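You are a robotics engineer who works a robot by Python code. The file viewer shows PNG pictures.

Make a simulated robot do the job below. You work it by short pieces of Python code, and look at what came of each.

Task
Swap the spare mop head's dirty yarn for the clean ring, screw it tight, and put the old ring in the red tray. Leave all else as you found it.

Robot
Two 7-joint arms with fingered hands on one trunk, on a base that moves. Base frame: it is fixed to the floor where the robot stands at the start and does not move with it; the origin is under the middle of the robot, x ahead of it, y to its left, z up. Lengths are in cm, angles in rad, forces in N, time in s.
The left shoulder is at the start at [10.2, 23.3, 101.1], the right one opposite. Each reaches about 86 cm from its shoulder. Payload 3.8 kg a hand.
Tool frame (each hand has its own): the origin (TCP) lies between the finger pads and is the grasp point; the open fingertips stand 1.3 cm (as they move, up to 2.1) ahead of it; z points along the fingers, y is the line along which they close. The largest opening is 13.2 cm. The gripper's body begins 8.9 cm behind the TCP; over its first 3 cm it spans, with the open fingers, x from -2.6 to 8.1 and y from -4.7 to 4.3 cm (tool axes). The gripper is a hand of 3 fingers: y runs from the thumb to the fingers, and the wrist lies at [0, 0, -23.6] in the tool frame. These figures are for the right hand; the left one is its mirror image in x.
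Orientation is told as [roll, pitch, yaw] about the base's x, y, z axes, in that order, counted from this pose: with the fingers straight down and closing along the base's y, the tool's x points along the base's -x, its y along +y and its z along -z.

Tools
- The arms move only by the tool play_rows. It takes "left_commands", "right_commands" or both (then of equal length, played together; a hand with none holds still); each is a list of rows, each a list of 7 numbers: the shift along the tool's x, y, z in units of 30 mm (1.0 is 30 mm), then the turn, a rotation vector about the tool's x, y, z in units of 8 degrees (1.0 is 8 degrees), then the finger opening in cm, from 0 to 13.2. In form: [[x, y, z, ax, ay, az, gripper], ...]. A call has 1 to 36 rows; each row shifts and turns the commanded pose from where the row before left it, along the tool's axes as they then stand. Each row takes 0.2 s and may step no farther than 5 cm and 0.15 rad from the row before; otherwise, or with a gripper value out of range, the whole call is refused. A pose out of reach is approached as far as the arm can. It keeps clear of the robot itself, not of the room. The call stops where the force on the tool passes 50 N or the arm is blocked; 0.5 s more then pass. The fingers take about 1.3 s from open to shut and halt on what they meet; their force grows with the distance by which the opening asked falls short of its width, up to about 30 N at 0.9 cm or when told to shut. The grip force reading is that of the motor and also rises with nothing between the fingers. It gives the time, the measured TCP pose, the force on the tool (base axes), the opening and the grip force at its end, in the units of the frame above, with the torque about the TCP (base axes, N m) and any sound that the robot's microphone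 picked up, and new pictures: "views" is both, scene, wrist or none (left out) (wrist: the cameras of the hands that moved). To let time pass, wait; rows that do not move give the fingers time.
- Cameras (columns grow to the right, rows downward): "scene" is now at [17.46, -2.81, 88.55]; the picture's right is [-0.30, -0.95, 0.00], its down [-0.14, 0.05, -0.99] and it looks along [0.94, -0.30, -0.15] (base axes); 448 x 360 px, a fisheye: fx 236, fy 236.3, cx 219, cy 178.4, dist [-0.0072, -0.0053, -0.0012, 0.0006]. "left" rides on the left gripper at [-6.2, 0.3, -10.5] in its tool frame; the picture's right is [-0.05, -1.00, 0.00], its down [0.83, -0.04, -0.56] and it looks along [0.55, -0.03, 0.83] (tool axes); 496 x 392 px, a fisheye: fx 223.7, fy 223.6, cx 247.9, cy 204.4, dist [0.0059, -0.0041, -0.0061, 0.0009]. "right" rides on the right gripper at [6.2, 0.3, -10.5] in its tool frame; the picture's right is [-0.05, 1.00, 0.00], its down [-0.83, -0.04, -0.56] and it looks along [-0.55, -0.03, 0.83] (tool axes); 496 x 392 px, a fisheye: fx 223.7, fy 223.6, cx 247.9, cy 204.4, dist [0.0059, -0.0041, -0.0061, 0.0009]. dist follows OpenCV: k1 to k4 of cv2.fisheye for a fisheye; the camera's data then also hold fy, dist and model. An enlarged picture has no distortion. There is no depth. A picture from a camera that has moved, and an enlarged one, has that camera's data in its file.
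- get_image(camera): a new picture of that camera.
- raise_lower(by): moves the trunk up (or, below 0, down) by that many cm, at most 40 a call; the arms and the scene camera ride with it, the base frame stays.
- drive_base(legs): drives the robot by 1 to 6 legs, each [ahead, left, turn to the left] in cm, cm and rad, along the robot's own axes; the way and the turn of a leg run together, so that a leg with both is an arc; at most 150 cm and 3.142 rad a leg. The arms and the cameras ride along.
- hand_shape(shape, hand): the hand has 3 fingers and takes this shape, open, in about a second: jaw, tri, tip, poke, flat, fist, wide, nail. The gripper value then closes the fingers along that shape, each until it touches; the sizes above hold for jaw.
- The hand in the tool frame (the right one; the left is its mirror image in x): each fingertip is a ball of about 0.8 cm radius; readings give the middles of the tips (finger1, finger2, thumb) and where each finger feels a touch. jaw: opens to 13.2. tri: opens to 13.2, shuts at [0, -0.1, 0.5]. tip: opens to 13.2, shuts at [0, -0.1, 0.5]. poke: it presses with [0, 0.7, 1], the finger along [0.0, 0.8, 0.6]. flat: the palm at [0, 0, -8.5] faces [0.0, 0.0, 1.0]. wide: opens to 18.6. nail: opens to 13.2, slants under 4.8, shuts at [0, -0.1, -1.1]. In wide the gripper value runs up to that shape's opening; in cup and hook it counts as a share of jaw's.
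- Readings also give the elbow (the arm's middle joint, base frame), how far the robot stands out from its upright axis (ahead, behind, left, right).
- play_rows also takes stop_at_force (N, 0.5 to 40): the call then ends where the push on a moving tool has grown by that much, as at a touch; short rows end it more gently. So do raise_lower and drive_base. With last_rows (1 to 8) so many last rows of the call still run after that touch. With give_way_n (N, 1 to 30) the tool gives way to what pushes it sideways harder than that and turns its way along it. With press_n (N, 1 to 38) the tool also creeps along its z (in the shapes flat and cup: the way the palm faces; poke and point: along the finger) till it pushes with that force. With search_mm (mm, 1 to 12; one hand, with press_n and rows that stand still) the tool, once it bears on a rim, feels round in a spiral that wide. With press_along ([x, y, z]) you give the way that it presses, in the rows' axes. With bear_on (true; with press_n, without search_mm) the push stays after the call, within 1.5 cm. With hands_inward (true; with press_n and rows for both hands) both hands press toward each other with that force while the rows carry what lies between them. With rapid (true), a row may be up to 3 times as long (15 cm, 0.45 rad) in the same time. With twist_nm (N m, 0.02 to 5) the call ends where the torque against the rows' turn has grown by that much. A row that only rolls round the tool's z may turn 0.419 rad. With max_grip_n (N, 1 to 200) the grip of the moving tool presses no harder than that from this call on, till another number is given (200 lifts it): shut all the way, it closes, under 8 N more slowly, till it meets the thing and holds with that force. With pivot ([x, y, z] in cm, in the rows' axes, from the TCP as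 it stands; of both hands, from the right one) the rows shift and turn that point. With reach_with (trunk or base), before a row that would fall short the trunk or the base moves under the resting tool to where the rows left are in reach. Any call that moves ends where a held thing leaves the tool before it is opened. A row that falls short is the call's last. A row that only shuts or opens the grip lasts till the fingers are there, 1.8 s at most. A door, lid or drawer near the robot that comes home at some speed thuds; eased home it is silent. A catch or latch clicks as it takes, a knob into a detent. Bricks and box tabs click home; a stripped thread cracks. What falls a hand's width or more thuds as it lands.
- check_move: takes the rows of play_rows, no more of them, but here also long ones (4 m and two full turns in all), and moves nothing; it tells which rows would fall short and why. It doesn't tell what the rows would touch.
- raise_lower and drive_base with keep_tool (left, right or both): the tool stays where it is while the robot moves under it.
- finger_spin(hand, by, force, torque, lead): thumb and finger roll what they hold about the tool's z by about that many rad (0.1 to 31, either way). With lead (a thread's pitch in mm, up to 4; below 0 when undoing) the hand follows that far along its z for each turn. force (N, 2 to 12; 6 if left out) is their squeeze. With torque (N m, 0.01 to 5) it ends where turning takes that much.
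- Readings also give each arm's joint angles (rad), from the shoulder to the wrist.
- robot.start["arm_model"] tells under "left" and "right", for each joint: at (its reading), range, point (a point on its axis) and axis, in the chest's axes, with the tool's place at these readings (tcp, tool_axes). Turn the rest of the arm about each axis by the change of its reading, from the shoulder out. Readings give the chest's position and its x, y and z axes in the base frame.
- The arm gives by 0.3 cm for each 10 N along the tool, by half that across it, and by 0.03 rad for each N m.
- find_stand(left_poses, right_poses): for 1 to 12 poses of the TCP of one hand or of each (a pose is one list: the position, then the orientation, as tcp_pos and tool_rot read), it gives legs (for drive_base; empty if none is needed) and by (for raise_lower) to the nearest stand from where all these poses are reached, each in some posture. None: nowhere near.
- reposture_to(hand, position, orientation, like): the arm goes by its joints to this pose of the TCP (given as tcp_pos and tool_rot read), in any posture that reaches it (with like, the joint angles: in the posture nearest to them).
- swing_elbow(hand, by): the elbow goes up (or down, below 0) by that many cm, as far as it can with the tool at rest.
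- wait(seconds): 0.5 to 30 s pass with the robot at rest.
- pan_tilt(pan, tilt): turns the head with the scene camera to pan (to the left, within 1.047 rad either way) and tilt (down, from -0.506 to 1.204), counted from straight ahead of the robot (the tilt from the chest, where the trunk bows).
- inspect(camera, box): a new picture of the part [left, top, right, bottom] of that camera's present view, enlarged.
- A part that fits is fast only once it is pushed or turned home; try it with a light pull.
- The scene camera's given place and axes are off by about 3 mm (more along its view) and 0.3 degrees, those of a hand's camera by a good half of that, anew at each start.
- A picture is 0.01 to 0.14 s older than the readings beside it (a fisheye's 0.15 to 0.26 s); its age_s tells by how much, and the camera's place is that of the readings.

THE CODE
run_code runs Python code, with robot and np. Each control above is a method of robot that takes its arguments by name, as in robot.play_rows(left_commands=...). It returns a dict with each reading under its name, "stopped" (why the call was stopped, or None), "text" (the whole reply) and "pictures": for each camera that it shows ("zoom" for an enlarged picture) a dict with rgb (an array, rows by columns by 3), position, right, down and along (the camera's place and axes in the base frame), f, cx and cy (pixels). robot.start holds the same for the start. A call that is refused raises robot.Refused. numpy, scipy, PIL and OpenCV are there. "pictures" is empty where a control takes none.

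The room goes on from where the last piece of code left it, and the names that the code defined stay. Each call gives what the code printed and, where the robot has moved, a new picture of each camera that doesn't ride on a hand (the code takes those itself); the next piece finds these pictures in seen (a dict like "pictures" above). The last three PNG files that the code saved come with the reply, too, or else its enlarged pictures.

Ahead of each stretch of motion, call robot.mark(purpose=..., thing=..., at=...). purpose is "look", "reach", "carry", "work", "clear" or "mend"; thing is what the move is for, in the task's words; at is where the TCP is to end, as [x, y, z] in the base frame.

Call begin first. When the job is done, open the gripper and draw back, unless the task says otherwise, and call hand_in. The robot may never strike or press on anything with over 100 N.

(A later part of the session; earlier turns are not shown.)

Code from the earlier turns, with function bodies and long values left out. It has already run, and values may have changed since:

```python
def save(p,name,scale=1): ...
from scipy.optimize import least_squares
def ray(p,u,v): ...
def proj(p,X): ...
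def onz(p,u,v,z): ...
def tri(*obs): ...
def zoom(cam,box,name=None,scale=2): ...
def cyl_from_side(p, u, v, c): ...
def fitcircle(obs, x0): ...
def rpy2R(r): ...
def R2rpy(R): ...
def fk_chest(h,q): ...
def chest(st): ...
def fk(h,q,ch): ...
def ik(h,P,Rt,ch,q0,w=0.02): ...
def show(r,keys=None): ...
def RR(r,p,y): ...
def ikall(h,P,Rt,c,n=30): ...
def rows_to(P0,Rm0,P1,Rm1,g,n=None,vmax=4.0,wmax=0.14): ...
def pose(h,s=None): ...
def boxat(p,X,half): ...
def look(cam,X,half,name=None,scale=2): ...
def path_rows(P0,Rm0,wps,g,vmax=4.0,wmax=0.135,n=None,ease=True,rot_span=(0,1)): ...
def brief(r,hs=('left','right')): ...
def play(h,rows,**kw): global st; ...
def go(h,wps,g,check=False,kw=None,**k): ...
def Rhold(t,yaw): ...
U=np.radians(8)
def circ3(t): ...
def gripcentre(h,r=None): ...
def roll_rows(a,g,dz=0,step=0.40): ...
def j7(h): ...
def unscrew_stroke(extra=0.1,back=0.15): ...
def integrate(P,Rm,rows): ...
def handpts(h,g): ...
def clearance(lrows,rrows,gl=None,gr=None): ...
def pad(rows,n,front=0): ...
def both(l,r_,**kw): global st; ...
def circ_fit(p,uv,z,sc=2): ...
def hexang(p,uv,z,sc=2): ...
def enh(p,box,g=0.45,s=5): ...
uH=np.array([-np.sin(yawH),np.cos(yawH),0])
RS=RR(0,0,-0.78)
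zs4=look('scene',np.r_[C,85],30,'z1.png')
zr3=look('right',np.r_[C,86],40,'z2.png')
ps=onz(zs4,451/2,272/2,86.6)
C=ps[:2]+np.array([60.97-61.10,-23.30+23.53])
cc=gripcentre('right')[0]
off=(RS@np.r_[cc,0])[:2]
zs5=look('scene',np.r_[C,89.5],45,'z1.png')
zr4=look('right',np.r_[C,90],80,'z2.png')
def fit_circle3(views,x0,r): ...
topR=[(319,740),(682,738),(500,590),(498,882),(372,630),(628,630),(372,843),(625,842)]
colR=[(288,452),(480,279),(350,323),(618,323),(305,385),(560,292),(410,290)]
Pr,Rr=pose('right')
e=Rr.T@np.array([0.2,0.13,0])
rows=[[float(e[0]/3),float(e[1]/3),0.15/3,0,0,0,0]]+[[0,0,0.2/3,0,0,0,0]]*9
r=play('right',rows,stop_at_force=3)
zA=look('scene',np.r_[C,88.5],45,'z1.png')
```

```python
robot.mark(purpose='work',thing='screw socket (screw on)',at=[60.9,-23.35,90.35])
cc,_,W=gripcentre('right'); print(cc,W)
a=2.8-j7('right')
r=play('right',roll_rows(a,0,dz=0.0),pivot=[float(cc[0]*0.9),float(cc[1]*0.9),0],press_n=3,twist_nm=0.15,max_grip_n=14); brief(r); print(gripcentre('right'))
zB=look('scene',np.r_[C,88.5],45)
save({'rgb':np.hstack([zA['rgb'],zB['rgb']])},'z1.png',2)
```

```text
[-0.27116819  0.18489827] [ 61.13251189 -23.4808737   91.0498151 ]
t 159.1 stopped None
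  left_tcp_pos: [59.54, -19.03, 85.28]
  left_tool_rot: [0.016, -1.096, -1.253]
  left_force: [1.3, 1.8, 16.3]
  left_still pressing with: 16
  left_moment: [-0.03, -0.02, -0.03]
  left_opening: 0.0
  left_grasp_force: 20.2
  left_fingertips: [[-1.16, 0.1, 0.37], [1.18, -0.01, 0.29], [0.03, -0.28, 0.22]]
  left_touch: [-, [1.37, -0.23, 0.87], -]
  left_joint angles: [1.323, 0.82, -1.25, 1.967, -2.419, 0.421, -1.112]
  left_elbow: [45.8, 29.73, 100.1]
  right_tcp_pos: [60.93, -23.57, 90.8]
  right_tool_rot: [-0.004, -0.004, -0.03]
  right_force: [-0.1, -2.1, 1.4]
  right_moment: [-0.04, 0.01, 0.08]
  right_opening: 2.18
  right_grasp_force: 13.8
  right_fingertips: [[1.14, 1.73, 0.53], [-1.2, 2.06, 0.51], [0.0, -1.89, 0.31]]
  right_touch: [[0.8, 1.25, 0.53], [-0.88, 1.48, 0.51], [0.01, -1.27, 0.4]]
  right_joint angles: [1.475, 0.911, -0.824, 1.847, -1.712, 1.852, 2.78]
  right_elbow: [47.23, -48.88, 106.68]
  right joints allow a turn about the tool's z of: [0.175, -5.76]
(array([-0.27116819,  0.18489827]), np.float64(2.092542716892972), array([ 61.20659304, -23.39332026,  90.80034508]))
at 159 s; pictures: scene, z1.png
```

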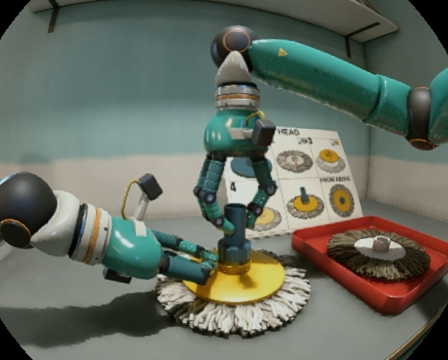

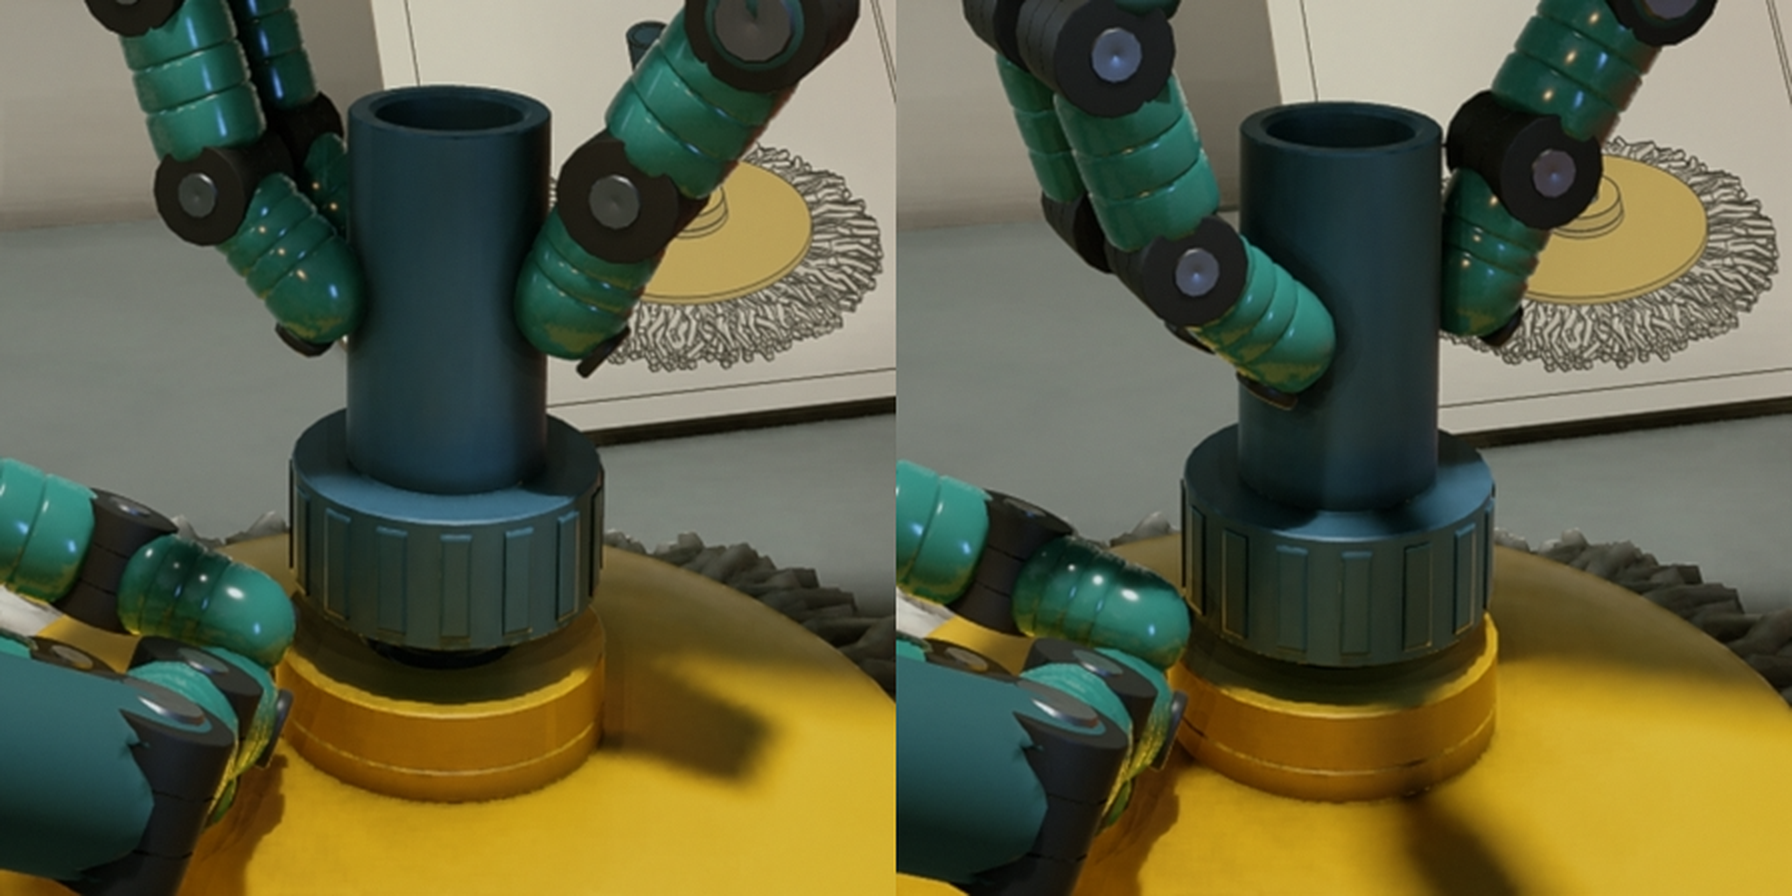

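```python
def rewind(to=-2.75,centre=None):
    a=to-j7('right'); P,Rm=pose('right')
    e=np.zeros(3) if centre is None else Rm.T@np.r_[centre-P[:2],0]
    rows=roll_rows(a,4.3); rows[0][0]=float(e[0]/3); rows[0][1]=float(e[1]/3)
    r=play('right',[[0,0,0,0,0,0,4.3]]+rows+[[0,0,0,0,0,0,0]])
    cc,rad,W=gripcentre('right'); print('grip',r['time'],cc.round(2),W.round(2),r['right_force'],r['right_joint angles'],r['stopped']); return cc
cc=rewind(centre=np.array([61.12,-23.42]))
a=2.8-j7('right')
r=play('right',roll_rows(a,0,dz=a/(2*np.pi)*0.29),pivot=[float(cc[0]*0.8),float(cc[1]*0.8),0],twist_nm=0.15); brief(r)
zA=zB; zB=look('scene',np.r_[C,88.5],45)
save({'rgb':np.hstack([zA['rgb'],zB['rgb']])},'z1.png',2)
```

```text
Traceback (most recent call last):
  File "code57", line 8, in <module>
    cc=rewind(centre=np.array([61.12,-23.42]))
  File "code57", line 6, in rewind
    r=play('right',[[0,0,0,0,0,0,4.3]]+rows+[[0,0,0,0,0,0,0]])
  File "code15", line 29, in play
    r=robot.play_rows(**{h+'_commands':rows},**kw); st=r; return r
Refused: row 2 steps farther than a row can; nothing moved
at 159 s; pictures: scene
```

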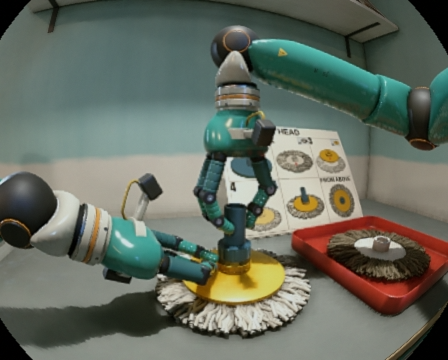

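```python
def rewind(to=-2.75,centre=None):
    a=to-j7('right'); P,Rm=pose('right')
    e=np.zeros(3) if centre is None else Rm.T@np.r_[centre-P[:2],0]
    a0=0.13*np.sign(a)
    rows=[[float(e[0]/3),float(e[1]/3),0,0,0,float(a0/U),4.3]]+roll_rows(a-a0,4.3)
    r=play('right',[[0,0,0,0,0,0,4.3]]+rows+[[0,0,0,0,0,0,0]])
    cc,rad,W=gripcentre('right'); print('grip',r['time'],cc.round(2),W.round(2),r['right_force'],r['right_joint angles'],r['stopped']); return cc
cc=rewind(centre=np.array([61.12,-23.42]))
a=2.8-j7('right')
r=play('right',roll_rows(a,0,dz=a/(2*np.pi)*0.29),pivot=[float(cc[0]*0.8),float(cc[1]*0.8),0],twist_nm=0.15); brief(r)
zA=zB; zB=look('scene',np.r_[C,88.5],45)
save({'rgb':np.hstack([zA['rgb'],zB['rgb']])},'z1.png',2)
```

```text
grip 165.8 [-0.06 -0.11] [ 61.07 -23.47  90.7 ] [-0.8, 0.2, 0.1] [1.611, 0.993, -1.037, 1.84, -1.609, 1.686, -2.738] None
t 169.3 stopped None
  left_tcp_pos: [59.53, -19.05, 85.28]
  left_tool_rot: [0.012, -1.095, -1.253]
  left_force: [1.9, 1.2, 16.3]
  left_still pressing with: 16
  left_moment: [-0.06, -0.05, -0.01]
  left_opening: 0.0
  left_grasp_force: 20.5
  left_fingertips: [[-1.16, 0.1, 0.37], [1.18, -0.01, 0.29], [0.03, -0.28, 0.22]]
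  left_touch: [-, [1.31, -0.19, 0.83], -]
  left_joint angles: [1.325, 0.822, -1.248, 1.97, -2.419, 0.422, -1.112]
  left_elbow: [45.76, 29.72, 99.77]
  right_tcp_pos: [61.12, -23.36, 90.35]
  right_tool_rot: [-0.001, 0.0, -0.038]
  right_force: [-0.9, 1.5, -0.2]
  right_moment: [0.02, 0.0, 0.07]
  right_opening: 2.28
  right_grasp_force: 13.8
  right_fingertips: [[1.14, 1.73, 0.53], [-1.27, 1.65, 0.46], [-0.01, -2.27, 0.41]]
  right_touch: [[0.99, 1.11, 0.48], [-0.82, 1.17, 0.52], [-0.12, -1.66, 0.42]]
  right_joint angles: [1.55, 0.956, -0.942, 1.84, -1.656, 1.758, 2.794]
  right_elbow: [47.58, -49.55, 108.76]
  right joints allow a turn about the tool's z of: [0.175, -5.76]
at 169 s; pictures: scene, z1.png
```

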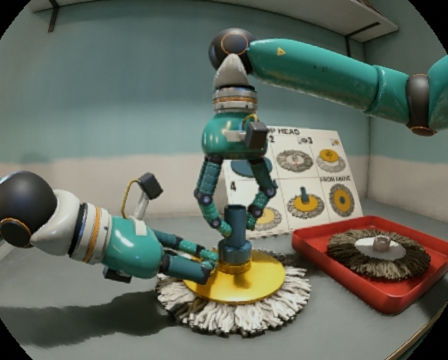

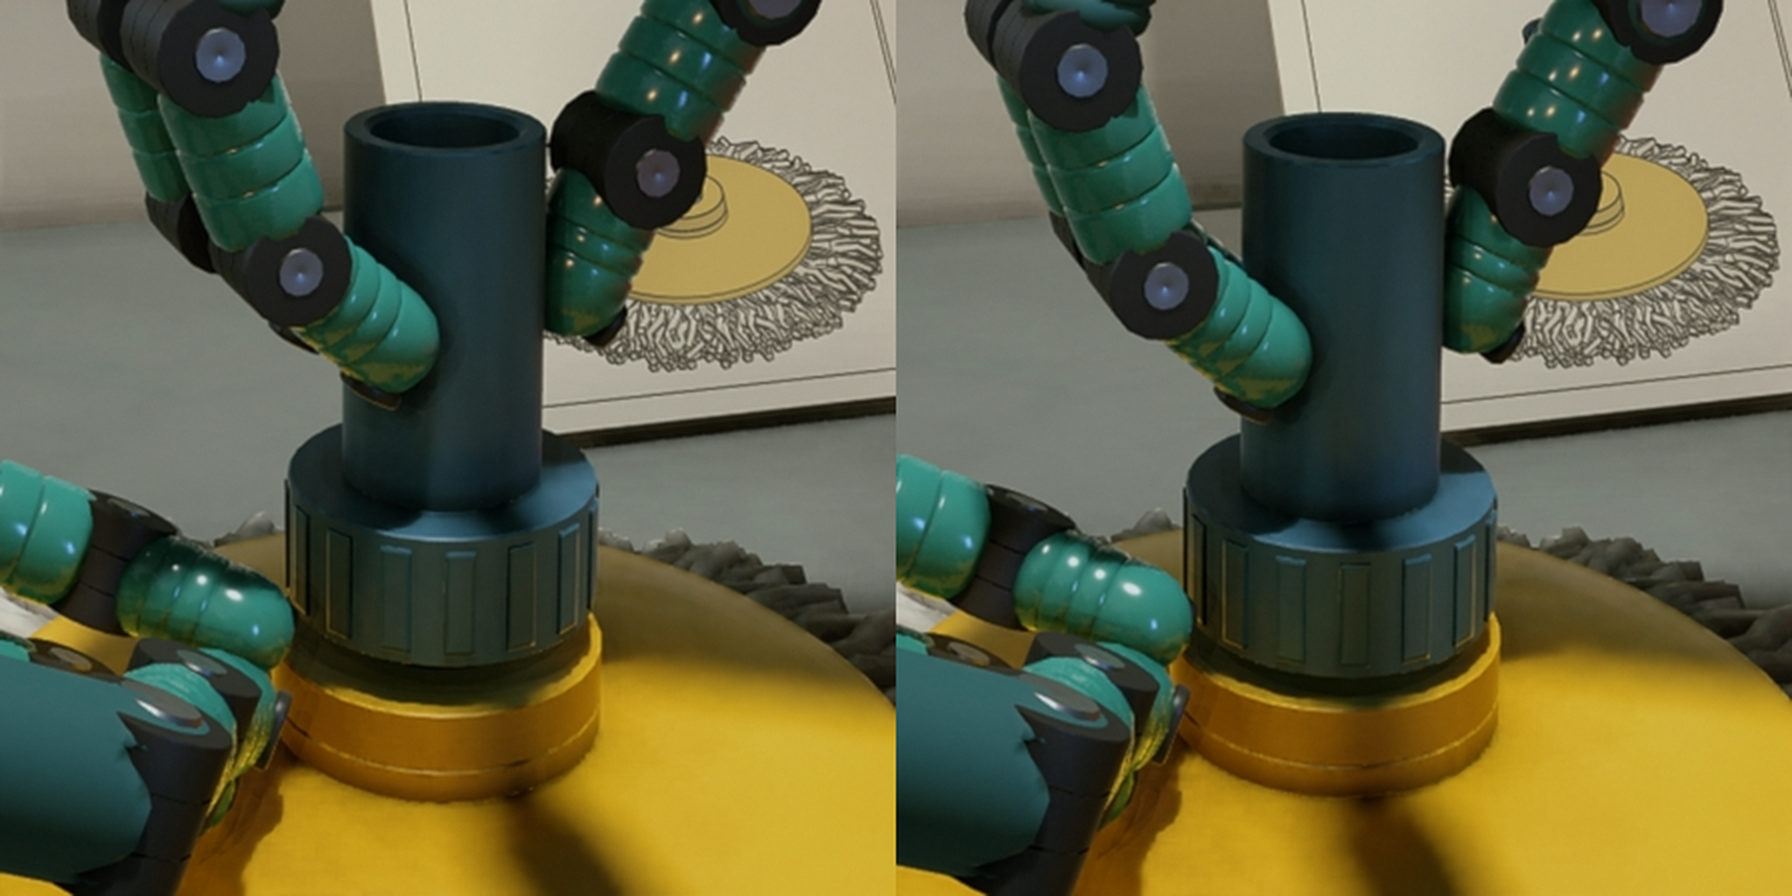

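```python
cc=rewind()
a=2.8-j7('right')
r=play('right',roll_rows(a,0,dz=a/(2*np.pi)*0.28),pivot=[float(cc[0]*0.8),float(cc[1]*0.8),0],twist_nm=0.15); brief(r)
zA=zB; zB=look('scene',np.r_[C,88.5],45)
save({'rgb':np.hstack([zA['rgb'],zB['rgb']])},'z1.png',2)
```

```text
grip 175.5 [-0.    0.09] [ 61.18 -23.47  90.31] [-2.2, -0.4, 1.3] [1.613, 1.0, -1.045, 1.85, -1.613, 1.677, -2.738] None
t 179.0 stopped None
  left_tcp_pos: [59.53, -19.04, 85.27]
  left_tool_rot: [0.01, -1.095, -1.253]
  left_force: [0.8, 0.7, 16.1]
  left_still pressing with: 16
  left_moment: [-0.04, 0.0, 0.01]
  left_opening: 0.0
  left_grasp_force: 20.6
  left_fingertips: [[-1.16, 0.1, 0.37], [1.18, -0.01, 0.29], [0.03, -0.28, 0.22]]
  left_touch: [-, [1.22, -0.2, 0.8], -]
  left_joint angles: [1.323, 0.82, -1.25, 1.967, -2.419, 0.421, -1.112]
  left_elbow: [45.64, 30.1, 100.03]
  right_tcp_pos: [61.19, -23.44, 90.18]
  right_tool_rot: [0.003, -0.001, -0.037]
  right_force: [-0.7, -0.2, 0.1]
  right_moment: [0.03, 0.01, 0.02]
  right_opening: 2.16
  right_grasp_force: 14.4
  right_fingertips: [[1.16, 1.79, 0.49], [-1.21, 1.76, 0.57], [0.08, -1.97, 0.33]]
  right_touch: [[0.77, 1.27, 0.45], [-0.9, 1.25, 0.52], [0.08, -1.36, 0.39]]
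  right_joint angles: [1.538, 0.958, -0.942, 1.84, -1.665, 1.751, 2.789]
  right_elbow: [47.16, -49.43, 108.43]
  right joints allow a turn about the tool's z of: [0.175, -5.76]
at 179 s; pictures: scene, z1.png
```

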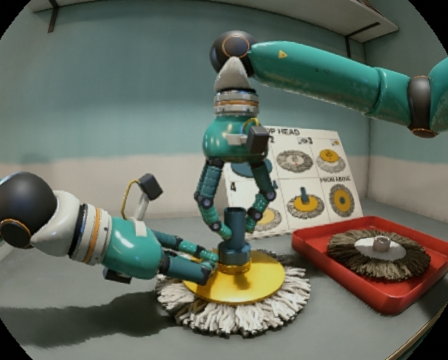

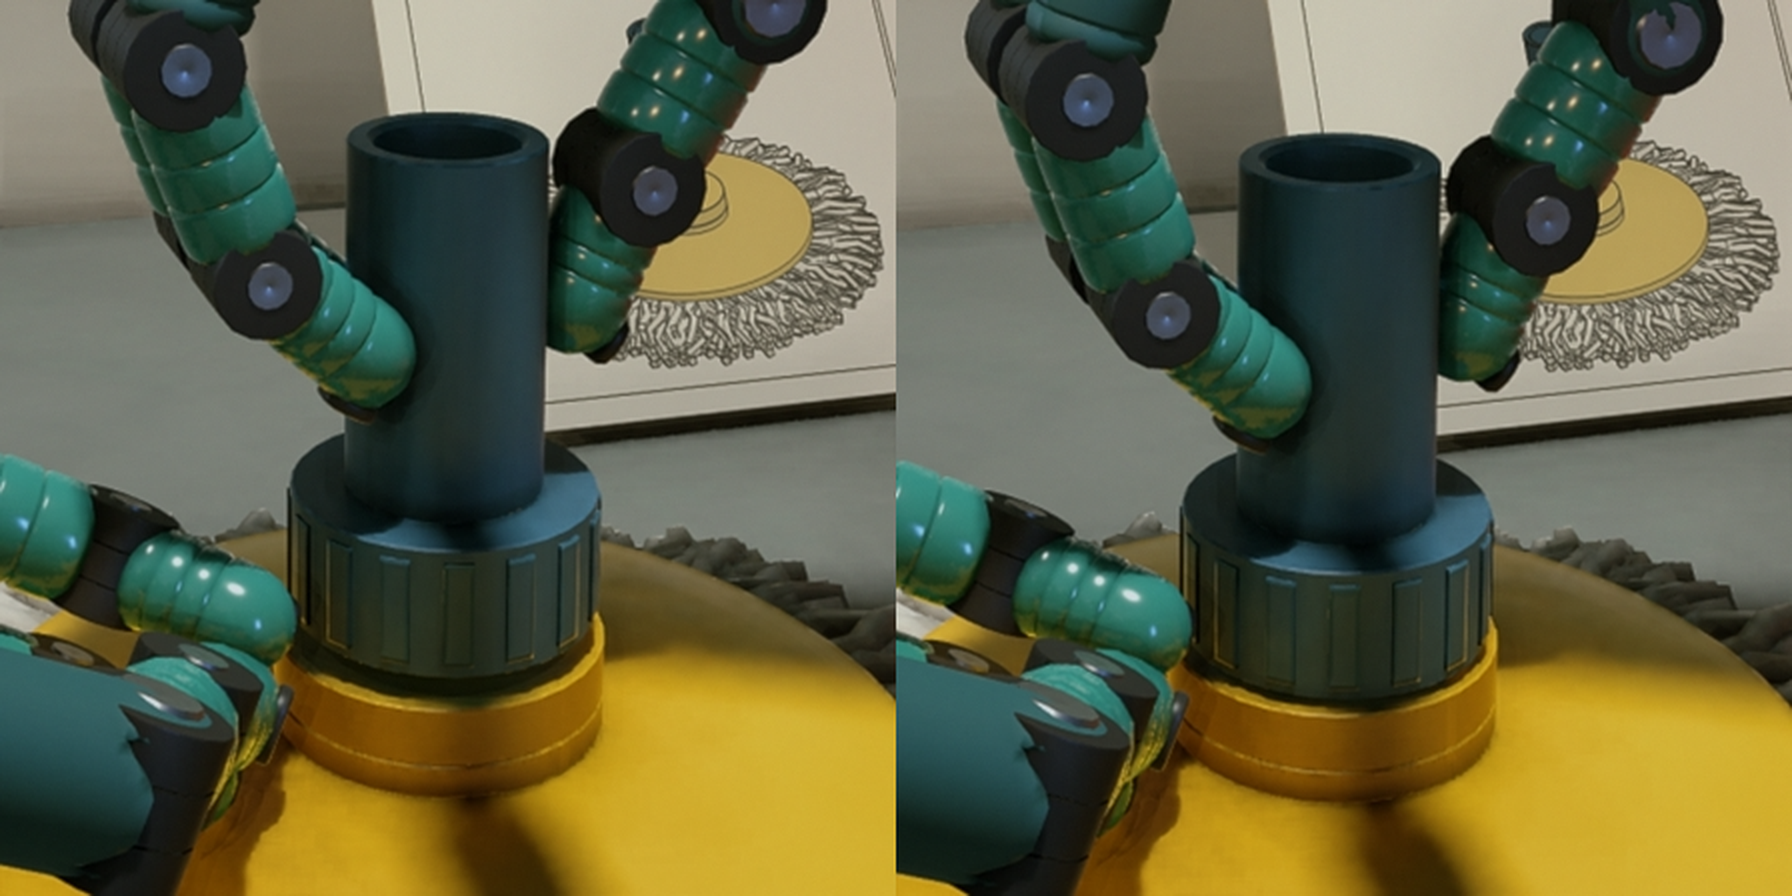

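```python
cc=rewind(to=-2.0,centre=np.array([61.12,-23.42]))
zA=look('scene',np.r_[C,84],75)
r=play('right',[[0,0,0.2/(2*np.pi)*0.29/3,0,0,0.2/U,0]]*20,pivot=[float(cc[0]*0.8),float(cc[1]*0.8),0],twist_nm=0.15,max_grip_n=200); brief(r)
zB=look('scene',np.r_[C,84],75)
save({'rgb':np.hstack([zA['rgb'],zB['rgb']])},'z1.png',2)
```

```text
grip 184.5 [0.   0.13] [ 61.19 -23.43  90.18] [-1.0, -0.3, 0.3] [1.599, 0.99, -1.031, 1.848, -1.625, 1.688, -1.993] None
t 188.0 stopped stopped in row 15 (right hand): the torque grew by the amount asked; the commanded pose is now the measured one
  left_tcp_pos: [59.3, -18.84, 85.17]
  left_tool_rot: [0.012, -1.093, -1.251]
  left_force: [0.1, 0.7, 13.2]
  left_still pressing with: 16
  left_moment: [0.55, 0.18, -0.04]
  left_opening: 0.0
  left_grasp_force: 20.6
  left_fingertips: [[-1.2, 0.32, 0.34], [1.2, 0.17, 0.47], [-0.07, -0.25, 0.46]]
  left_touch: [-, [1.5, 0.12, 1.05], -]
  left_joint angles: [1.319, 0.822, -1.253, 1.967, -2.417, 0.421, -1.114]
  left_elbow: [45.86, 29.4, 100.19]
  right_tcp_pos: [61.47, -23.69, 91.02]
  right_tool_rot: [-0.003, 0.012, 1.981]
  right_force: [0.1, -4.1, 5.9]
  right_moment: [0.06, 0.12, 0.01]
  right_opening: 2.19
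  right_grasp_force: 23.8
  right_fingertips: [[1.18, 1.85, 0.5], [-1.17, 1.76, 0.44], [0.01, -1.46, 0.21]]
  right_touch: [[0.87, 1.64, 0.75], [-0.75, 1.67, 0.94], [0.0, -1.09, 0.18]]
  right_joint angles: [1.58, 0.97, -0.976, 1.829, -1.641, 1.742, 0.768]
  right_elbow: [47.43, -49.27, 110.03]
  right joints allow a turn about the tool's z of: [2.269, -3.665]
  stopped in row 15 (right hand): the torque grew by the amount asked; the commanded pose is now the measured one
at 188 s; pictures: scene, z1.png
```

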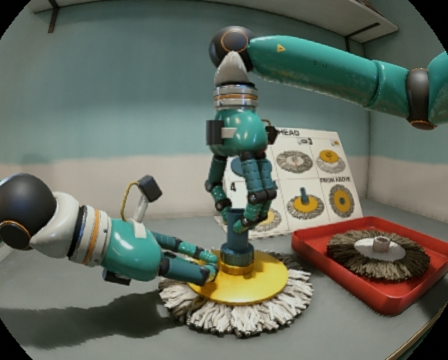

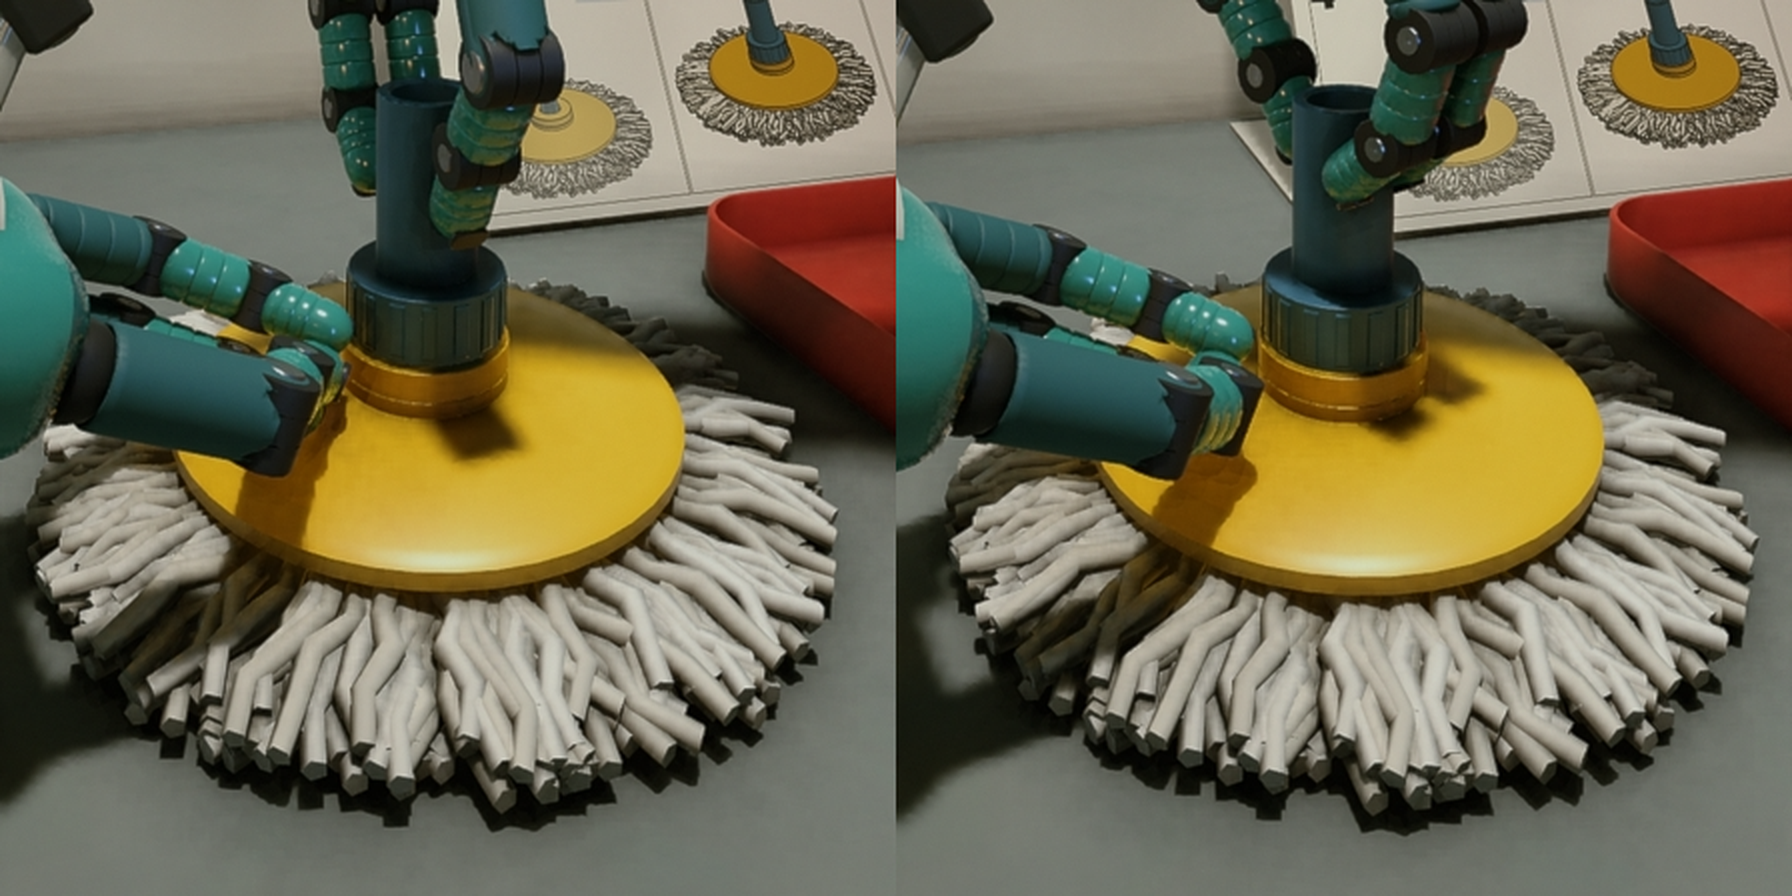

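```python
print(gripcentre('right'))
zs6=look('scene',np.r_[61.2,-23.8,88.5],45,'z1.png'); zr6=look('right',np.r_[61.2,-23.8,90],80,'z2.png')
```

```text
(array([0.05940911, 0.38431762]), np.float64(1.8449793392299447), array([ 61.14126303, -23.89775296,  91.01956002]))
at 191 s; pictures: z1.png, z2.png
```

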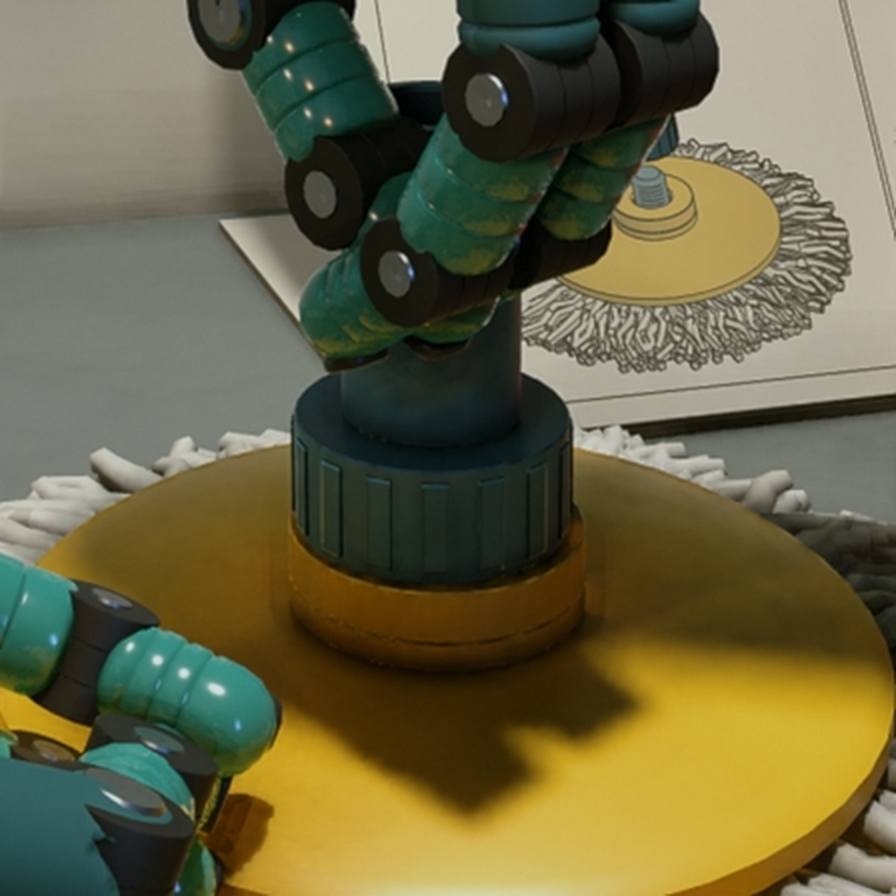

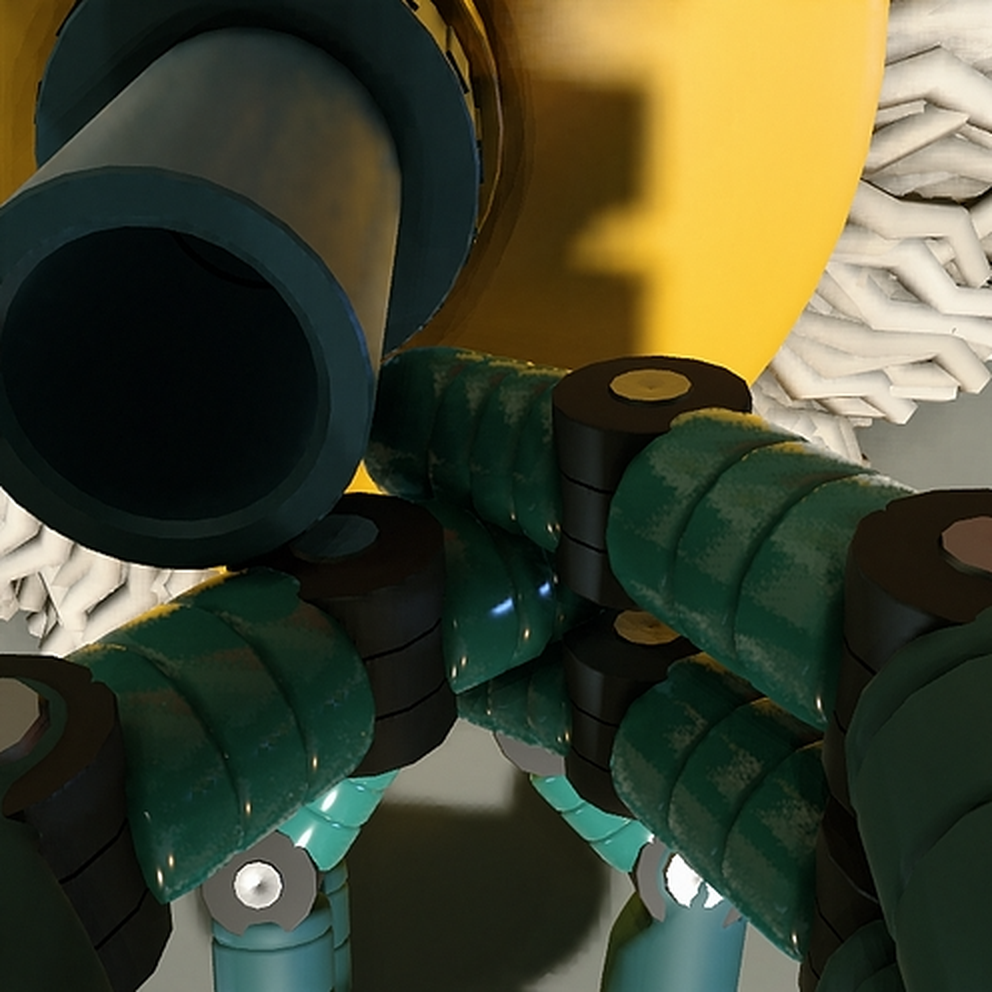

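```python
Sx=robot.get_image(camera='scene')['pictures']['scene']; save(Sx,'z1.png',3)
Lx=robot.get_image(camera='left')['pictures']['left']; Rx=robot.get_image(camera='right')['pictures']['right']
save({'rgb':np.hstack([Lx['rgb'],Rx['rgb']])},'z2.png',1.8)
zs7=look('scene',np.r_[64,-25,84],85,'z3.png')
print(circ_fit(zs6,[(293,424),(571,424),(432,472),(350,459),(520,458)],86.85), circ_fit(zr6,[(35,120),(476,170),(440,300),(440,60),(70,15)],86.85))
```

```text
(array([ 64.849, -25.248]), 2.486) (array([ 64.533, -25.277]), 2.431)
at 194 s; pictures: z1.png, z2.png, z3.png
```

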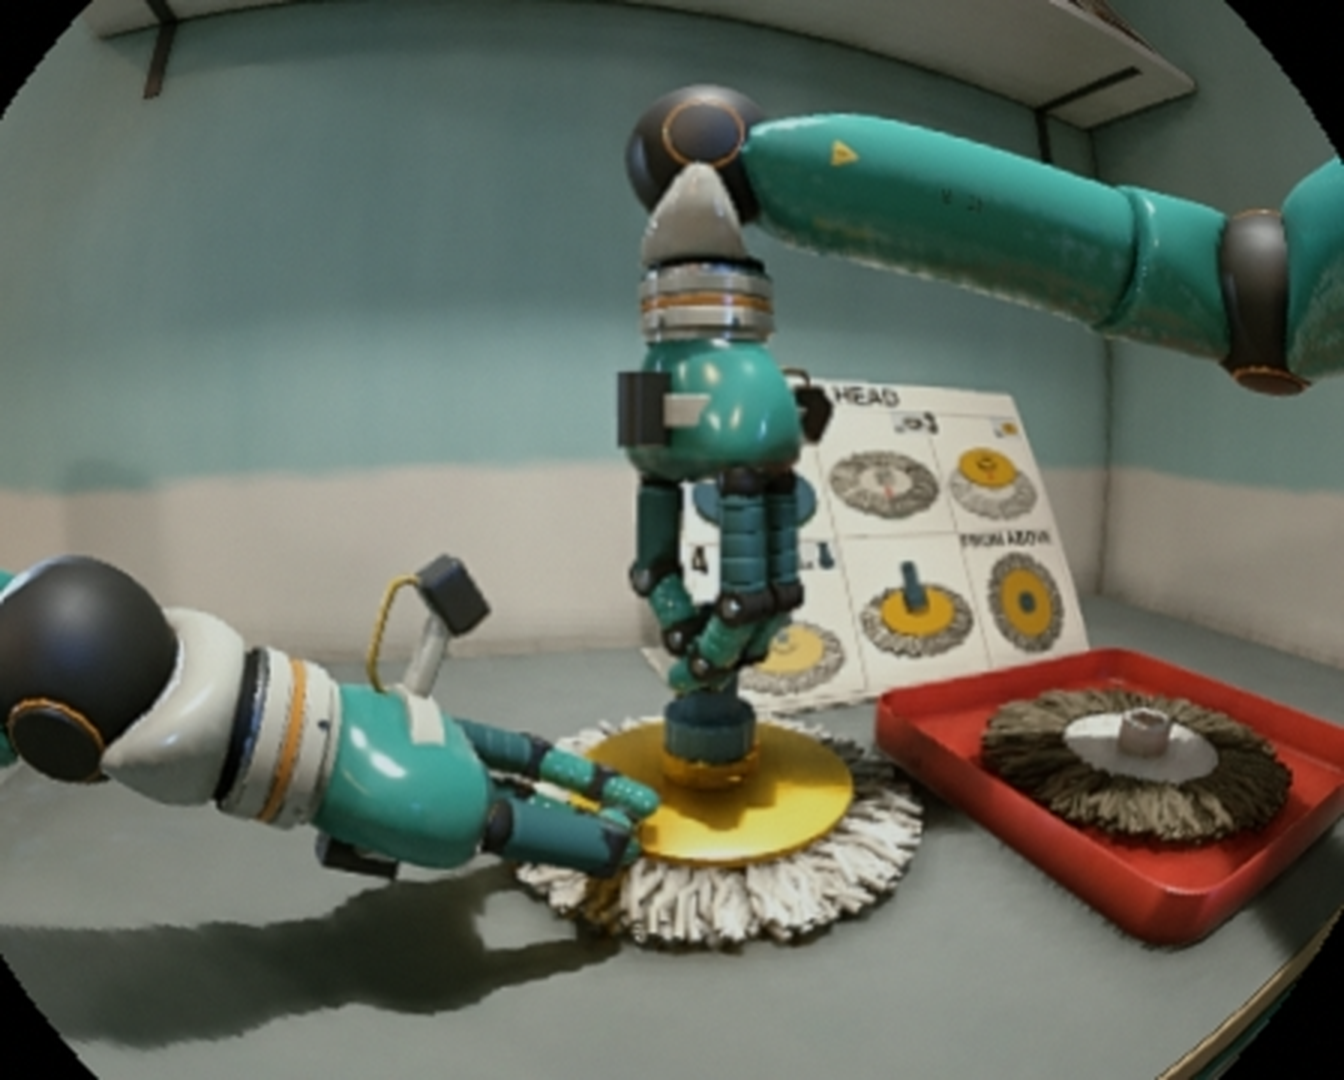

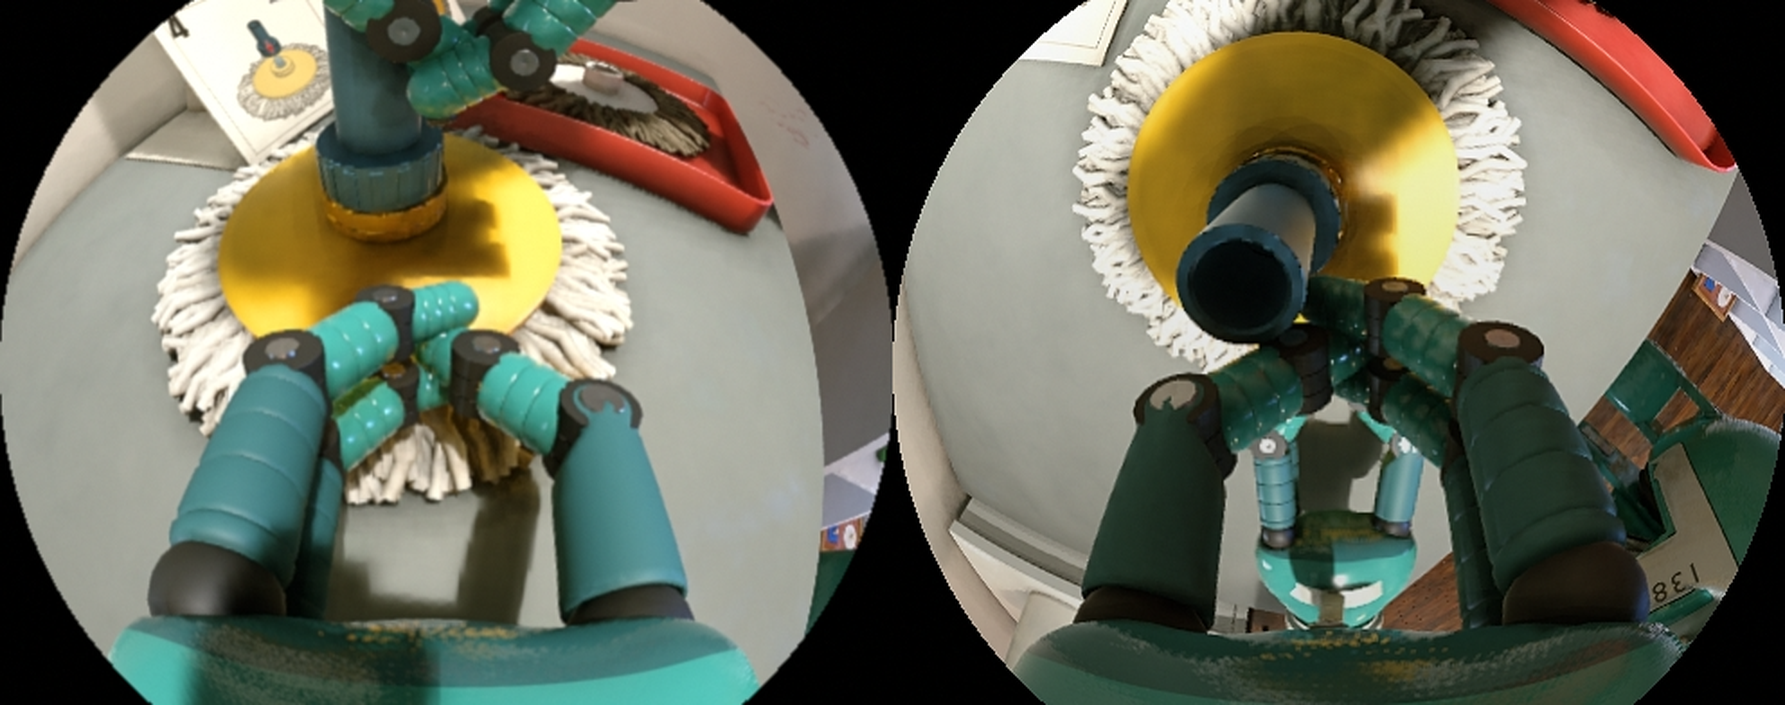

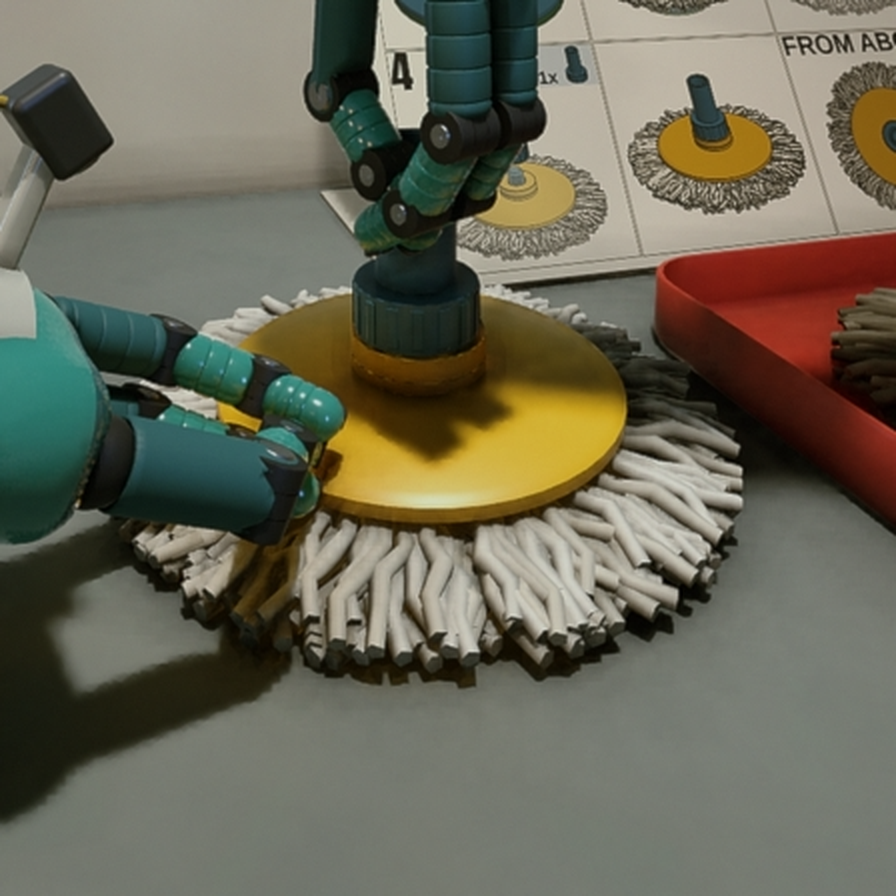

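```python
robot.mark(purpose='mend',thing='screw socket (regrip at the collar)',at=[64.6,-25.25,86.6])
Pl,Rl=pose('left'); up=Rl.T@np.array([0,0,0.75])/3
r=both([[float(up[0]),float(up[1]),float(up[2]),0,0,0,0]]*2+[[0,0,0,0,0,0,0]],[[-0.3/3,0,0,0,0,0,0.0],[-0.3/3,0,0,0,0,0,7.2],[0,0,0,0,0,0,7.2]],max_grip_n=20); brief(r)
zs8=look('scene',np.r_[64.6,-25.25,88],45,'z1.png'); zr8=look('right',np.r_[64.6,-25.25,89],90,'z2.png')
```

```text
t 195.4 stopped None
  left_tcp_pos: [59.44, -19.02, 84.7]
  left_tool_rot: [-0.001, -1.081, -1.239]
  left_force: [0.6, 0.1, 0.1]
  left_moment: [0.01, 0.0, 0.02]
  left_opening: 0.0
  left_grasp_force: 20.1
  left_fingertips: [[-1.17, 0.06, 0.31], [1.18, -0.16, 0.29], [0.04, 0.14, 0.13]]
  left_joint angles: [1.318, 0.815, -1.253, 1.962, -2.412, 0.433, -1.117]
  left_elbow: [46.13, 29.66, 99.73]
  right_tcp_pos: [61.15, -22.84, 90.46]
  right_tool_rot: [-0.002, 0.008, 1.984]
  right_force: [0.1, 0.6, 0.1]
  right_moment: [-0.01, -0.01, -0.01]
  right_opening: 7.0
  right_grasp_force: 0.1
  right_fingertips: [[1.21, 4.36, 0.57], [-1.23, 4.31, 0.49], [-0.02, -4.42, 0.38]]
  right_joint angles: [1.574, 0.958, -0.983, 1.841, -1.648, 1.733, 0.787]
  right_elbow: [47.57, -49.05, 109.44]
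  left joints allow a turn about the tool's z of: [2.443, -4.887]
  right joints allow a turn about the tool's z of: [2.269, -3.665]
at 196 s; pictures: scene, z1.png, z2.png
```

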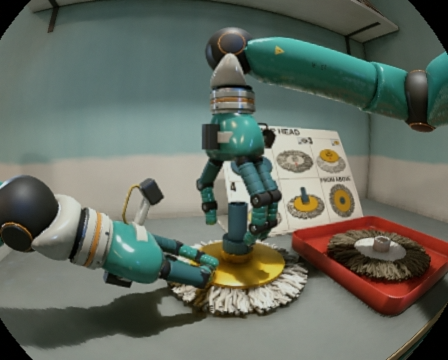

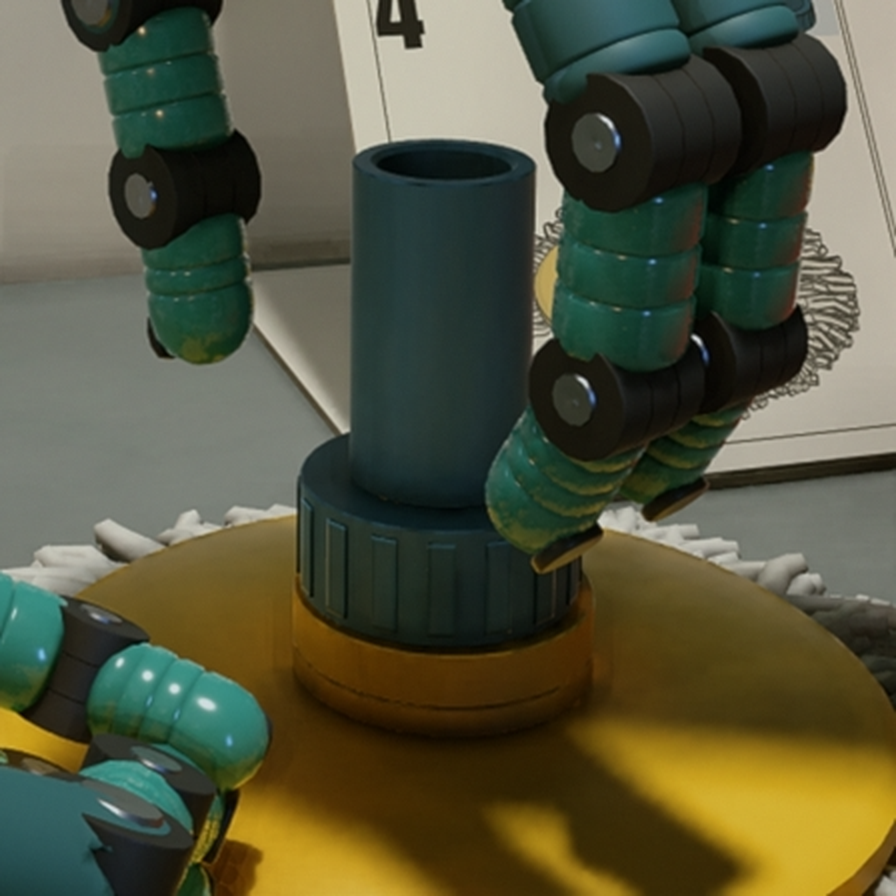

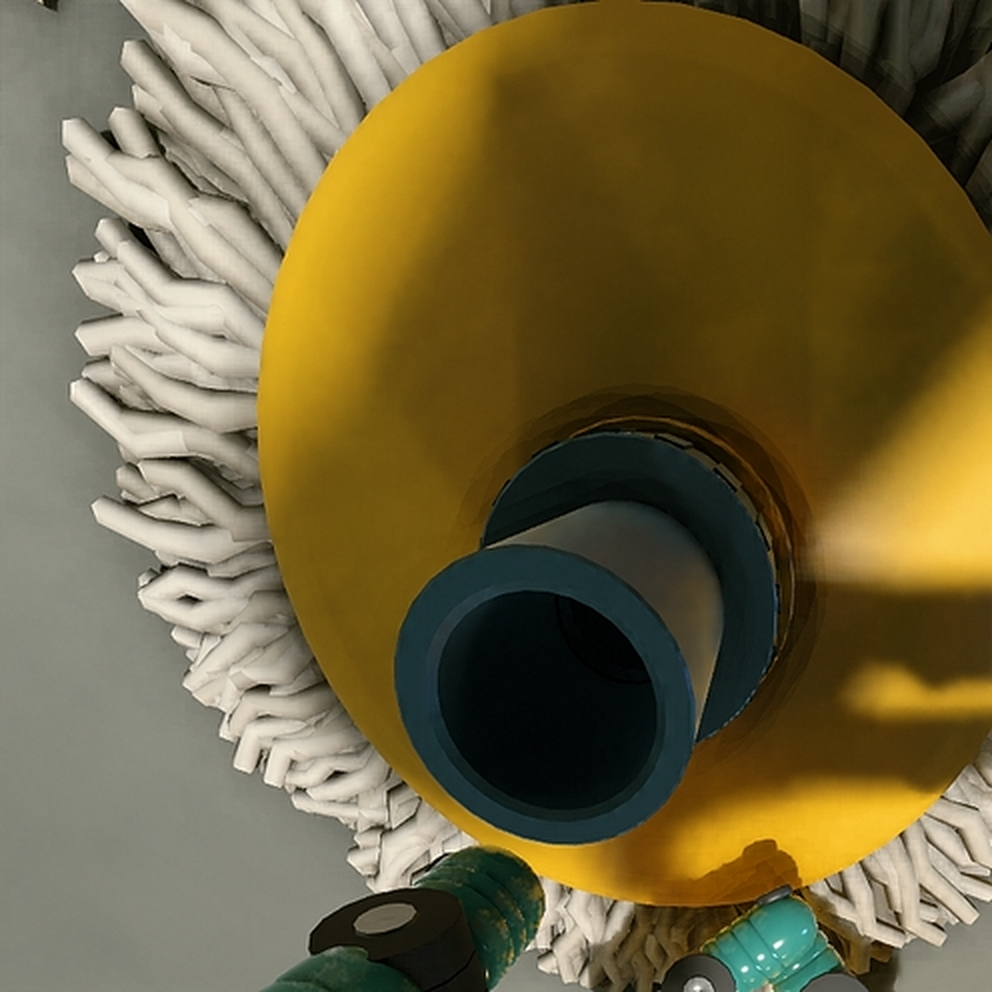

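```python
print(tri((zs8,445/2,163/2),(zr8,545/2,695/2)))
print(circ_fit(zr8,[(395,670),(696,712),(520,546),(575,844),(430,580),(650,608),(440,780),(665,803)],92.45), circ_fit(zr8,[(620,433),(777,615),(490,520),(725,485),(540,459),(750,700)],86.85))
def fingerpts(kind,w=0):
    if kind=='hold': J=[[(s*1.2,0.1,0.3),(s*1.2,2.3,-1.2),(s*1.2,4.2,-3.6),(s*1.2,3.2,-9)] for s in(-1,1)]+[[(0,0,0.2),(0,-2.2,-1.3),(0,-4.3,-3.6),(0,-3.2,-9)]]
    else: J=[[(s*1.2,2.95+w,0.5),(s*1.2,4.2+w*.8,-1.5),(s*1.2,5.4+w*.6,-4.3),(s*1.2,3.2,-9)] for s in(-1,1)]+[[(0,-3.2-w,0.4),(0,-4.2-w*.8,-1.7),(0,-5.6-w*.6,-4.3),(0,-3.2,-9)]]
    out=[]
    for f in np.array(J):
        for i in range(3):
            for t in np.linspace(0,1,5): out.append(np.r_[f[i]*(1-t)+f[i+1]*t,[0.8+0.25*t,1.05+0.15*t,1.2][i]])
    if kind=='hold': out+=[np.array([-6.5,0,-10.5,2.4]),np.array([0,0,-12,4.2])]
    else: out+=[np.array([6.5,0,-10.5,2.4]),np.array([0,0,-12,4.4])]
    return np.array(out)
Pl,Rl=pose('left')
for rr_ in (5.3,5.7,6.0):
    PHt=np.r_[0,0,83.95]+uH*rr_-Rl@np.array([1.2,0,0.3]); a=fingerpts('hold'); pa=PHt+a[:,:3]@Rl.T
    row=[]
    for yw in np.arange(1.2,2.9,0.2):
        o=[]
        for w in (0,0.7):
            b=fingerpts('g',w); pb=np.array([0,0,86.6])+b[:,:3]@RR(0,0,yw).T
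            o.append(round(float((np.linalg.norm(pa[:,None]-pb[None],axis=2)-a[:,3:4]-b[:,3][None]).min()),1))
        row.append((round(yw,1).item(),*o))
    print(rr_,row)
```

```text
(array([ 64.61046938, -25.42341524,  92.36723962]), [np.float64(0.06062527227575445), np.float64(0.060625272275753025)])
(array([ 64.506, -25.371]), 1.567) (array([ 64.489, -25.362]), 2.424)
5.3 [(1.2, 0.5, 0.7), (1.4, 1.1, 1.4), (1.6, 1.7, 2.1), (1.8, 2.4, 2.9), (2.0, 2.9, 3.5), (2.2, 2.6, 2.7), (2.4, 1.9, 1.8), (2.6, 1.1, 1.0), (2.8, 0.5, 0.2)]
5.7 [(1.2, 0.8, 0.9), (1.4, 1.4, 1.6), (1.6, 2.0, 2.4), (1.8, 2.6, 3.1), (2.0, 3.2, 3.8), (2.2, 2.9, 3.0), (2.4, 2.2, 2.2), (2.6, 1.5, 1.3), (2.8, 0.9, 0.5)]
6.0 [(1.2, 1.0, 1.1), (1.4, 1.6, 1.8), (1.6, 2.2, 2.6), (1.8, 2.9, 3.3), (2.0, 3.5, 4.0), (2.2, 3.2, 3.3), (2.4, 2.5, 2.4), (2.6, 1.8, 1.6), (2.8, 1.1, 0.8)]
at 196 s; pictures: none, as the robot has not moved
```

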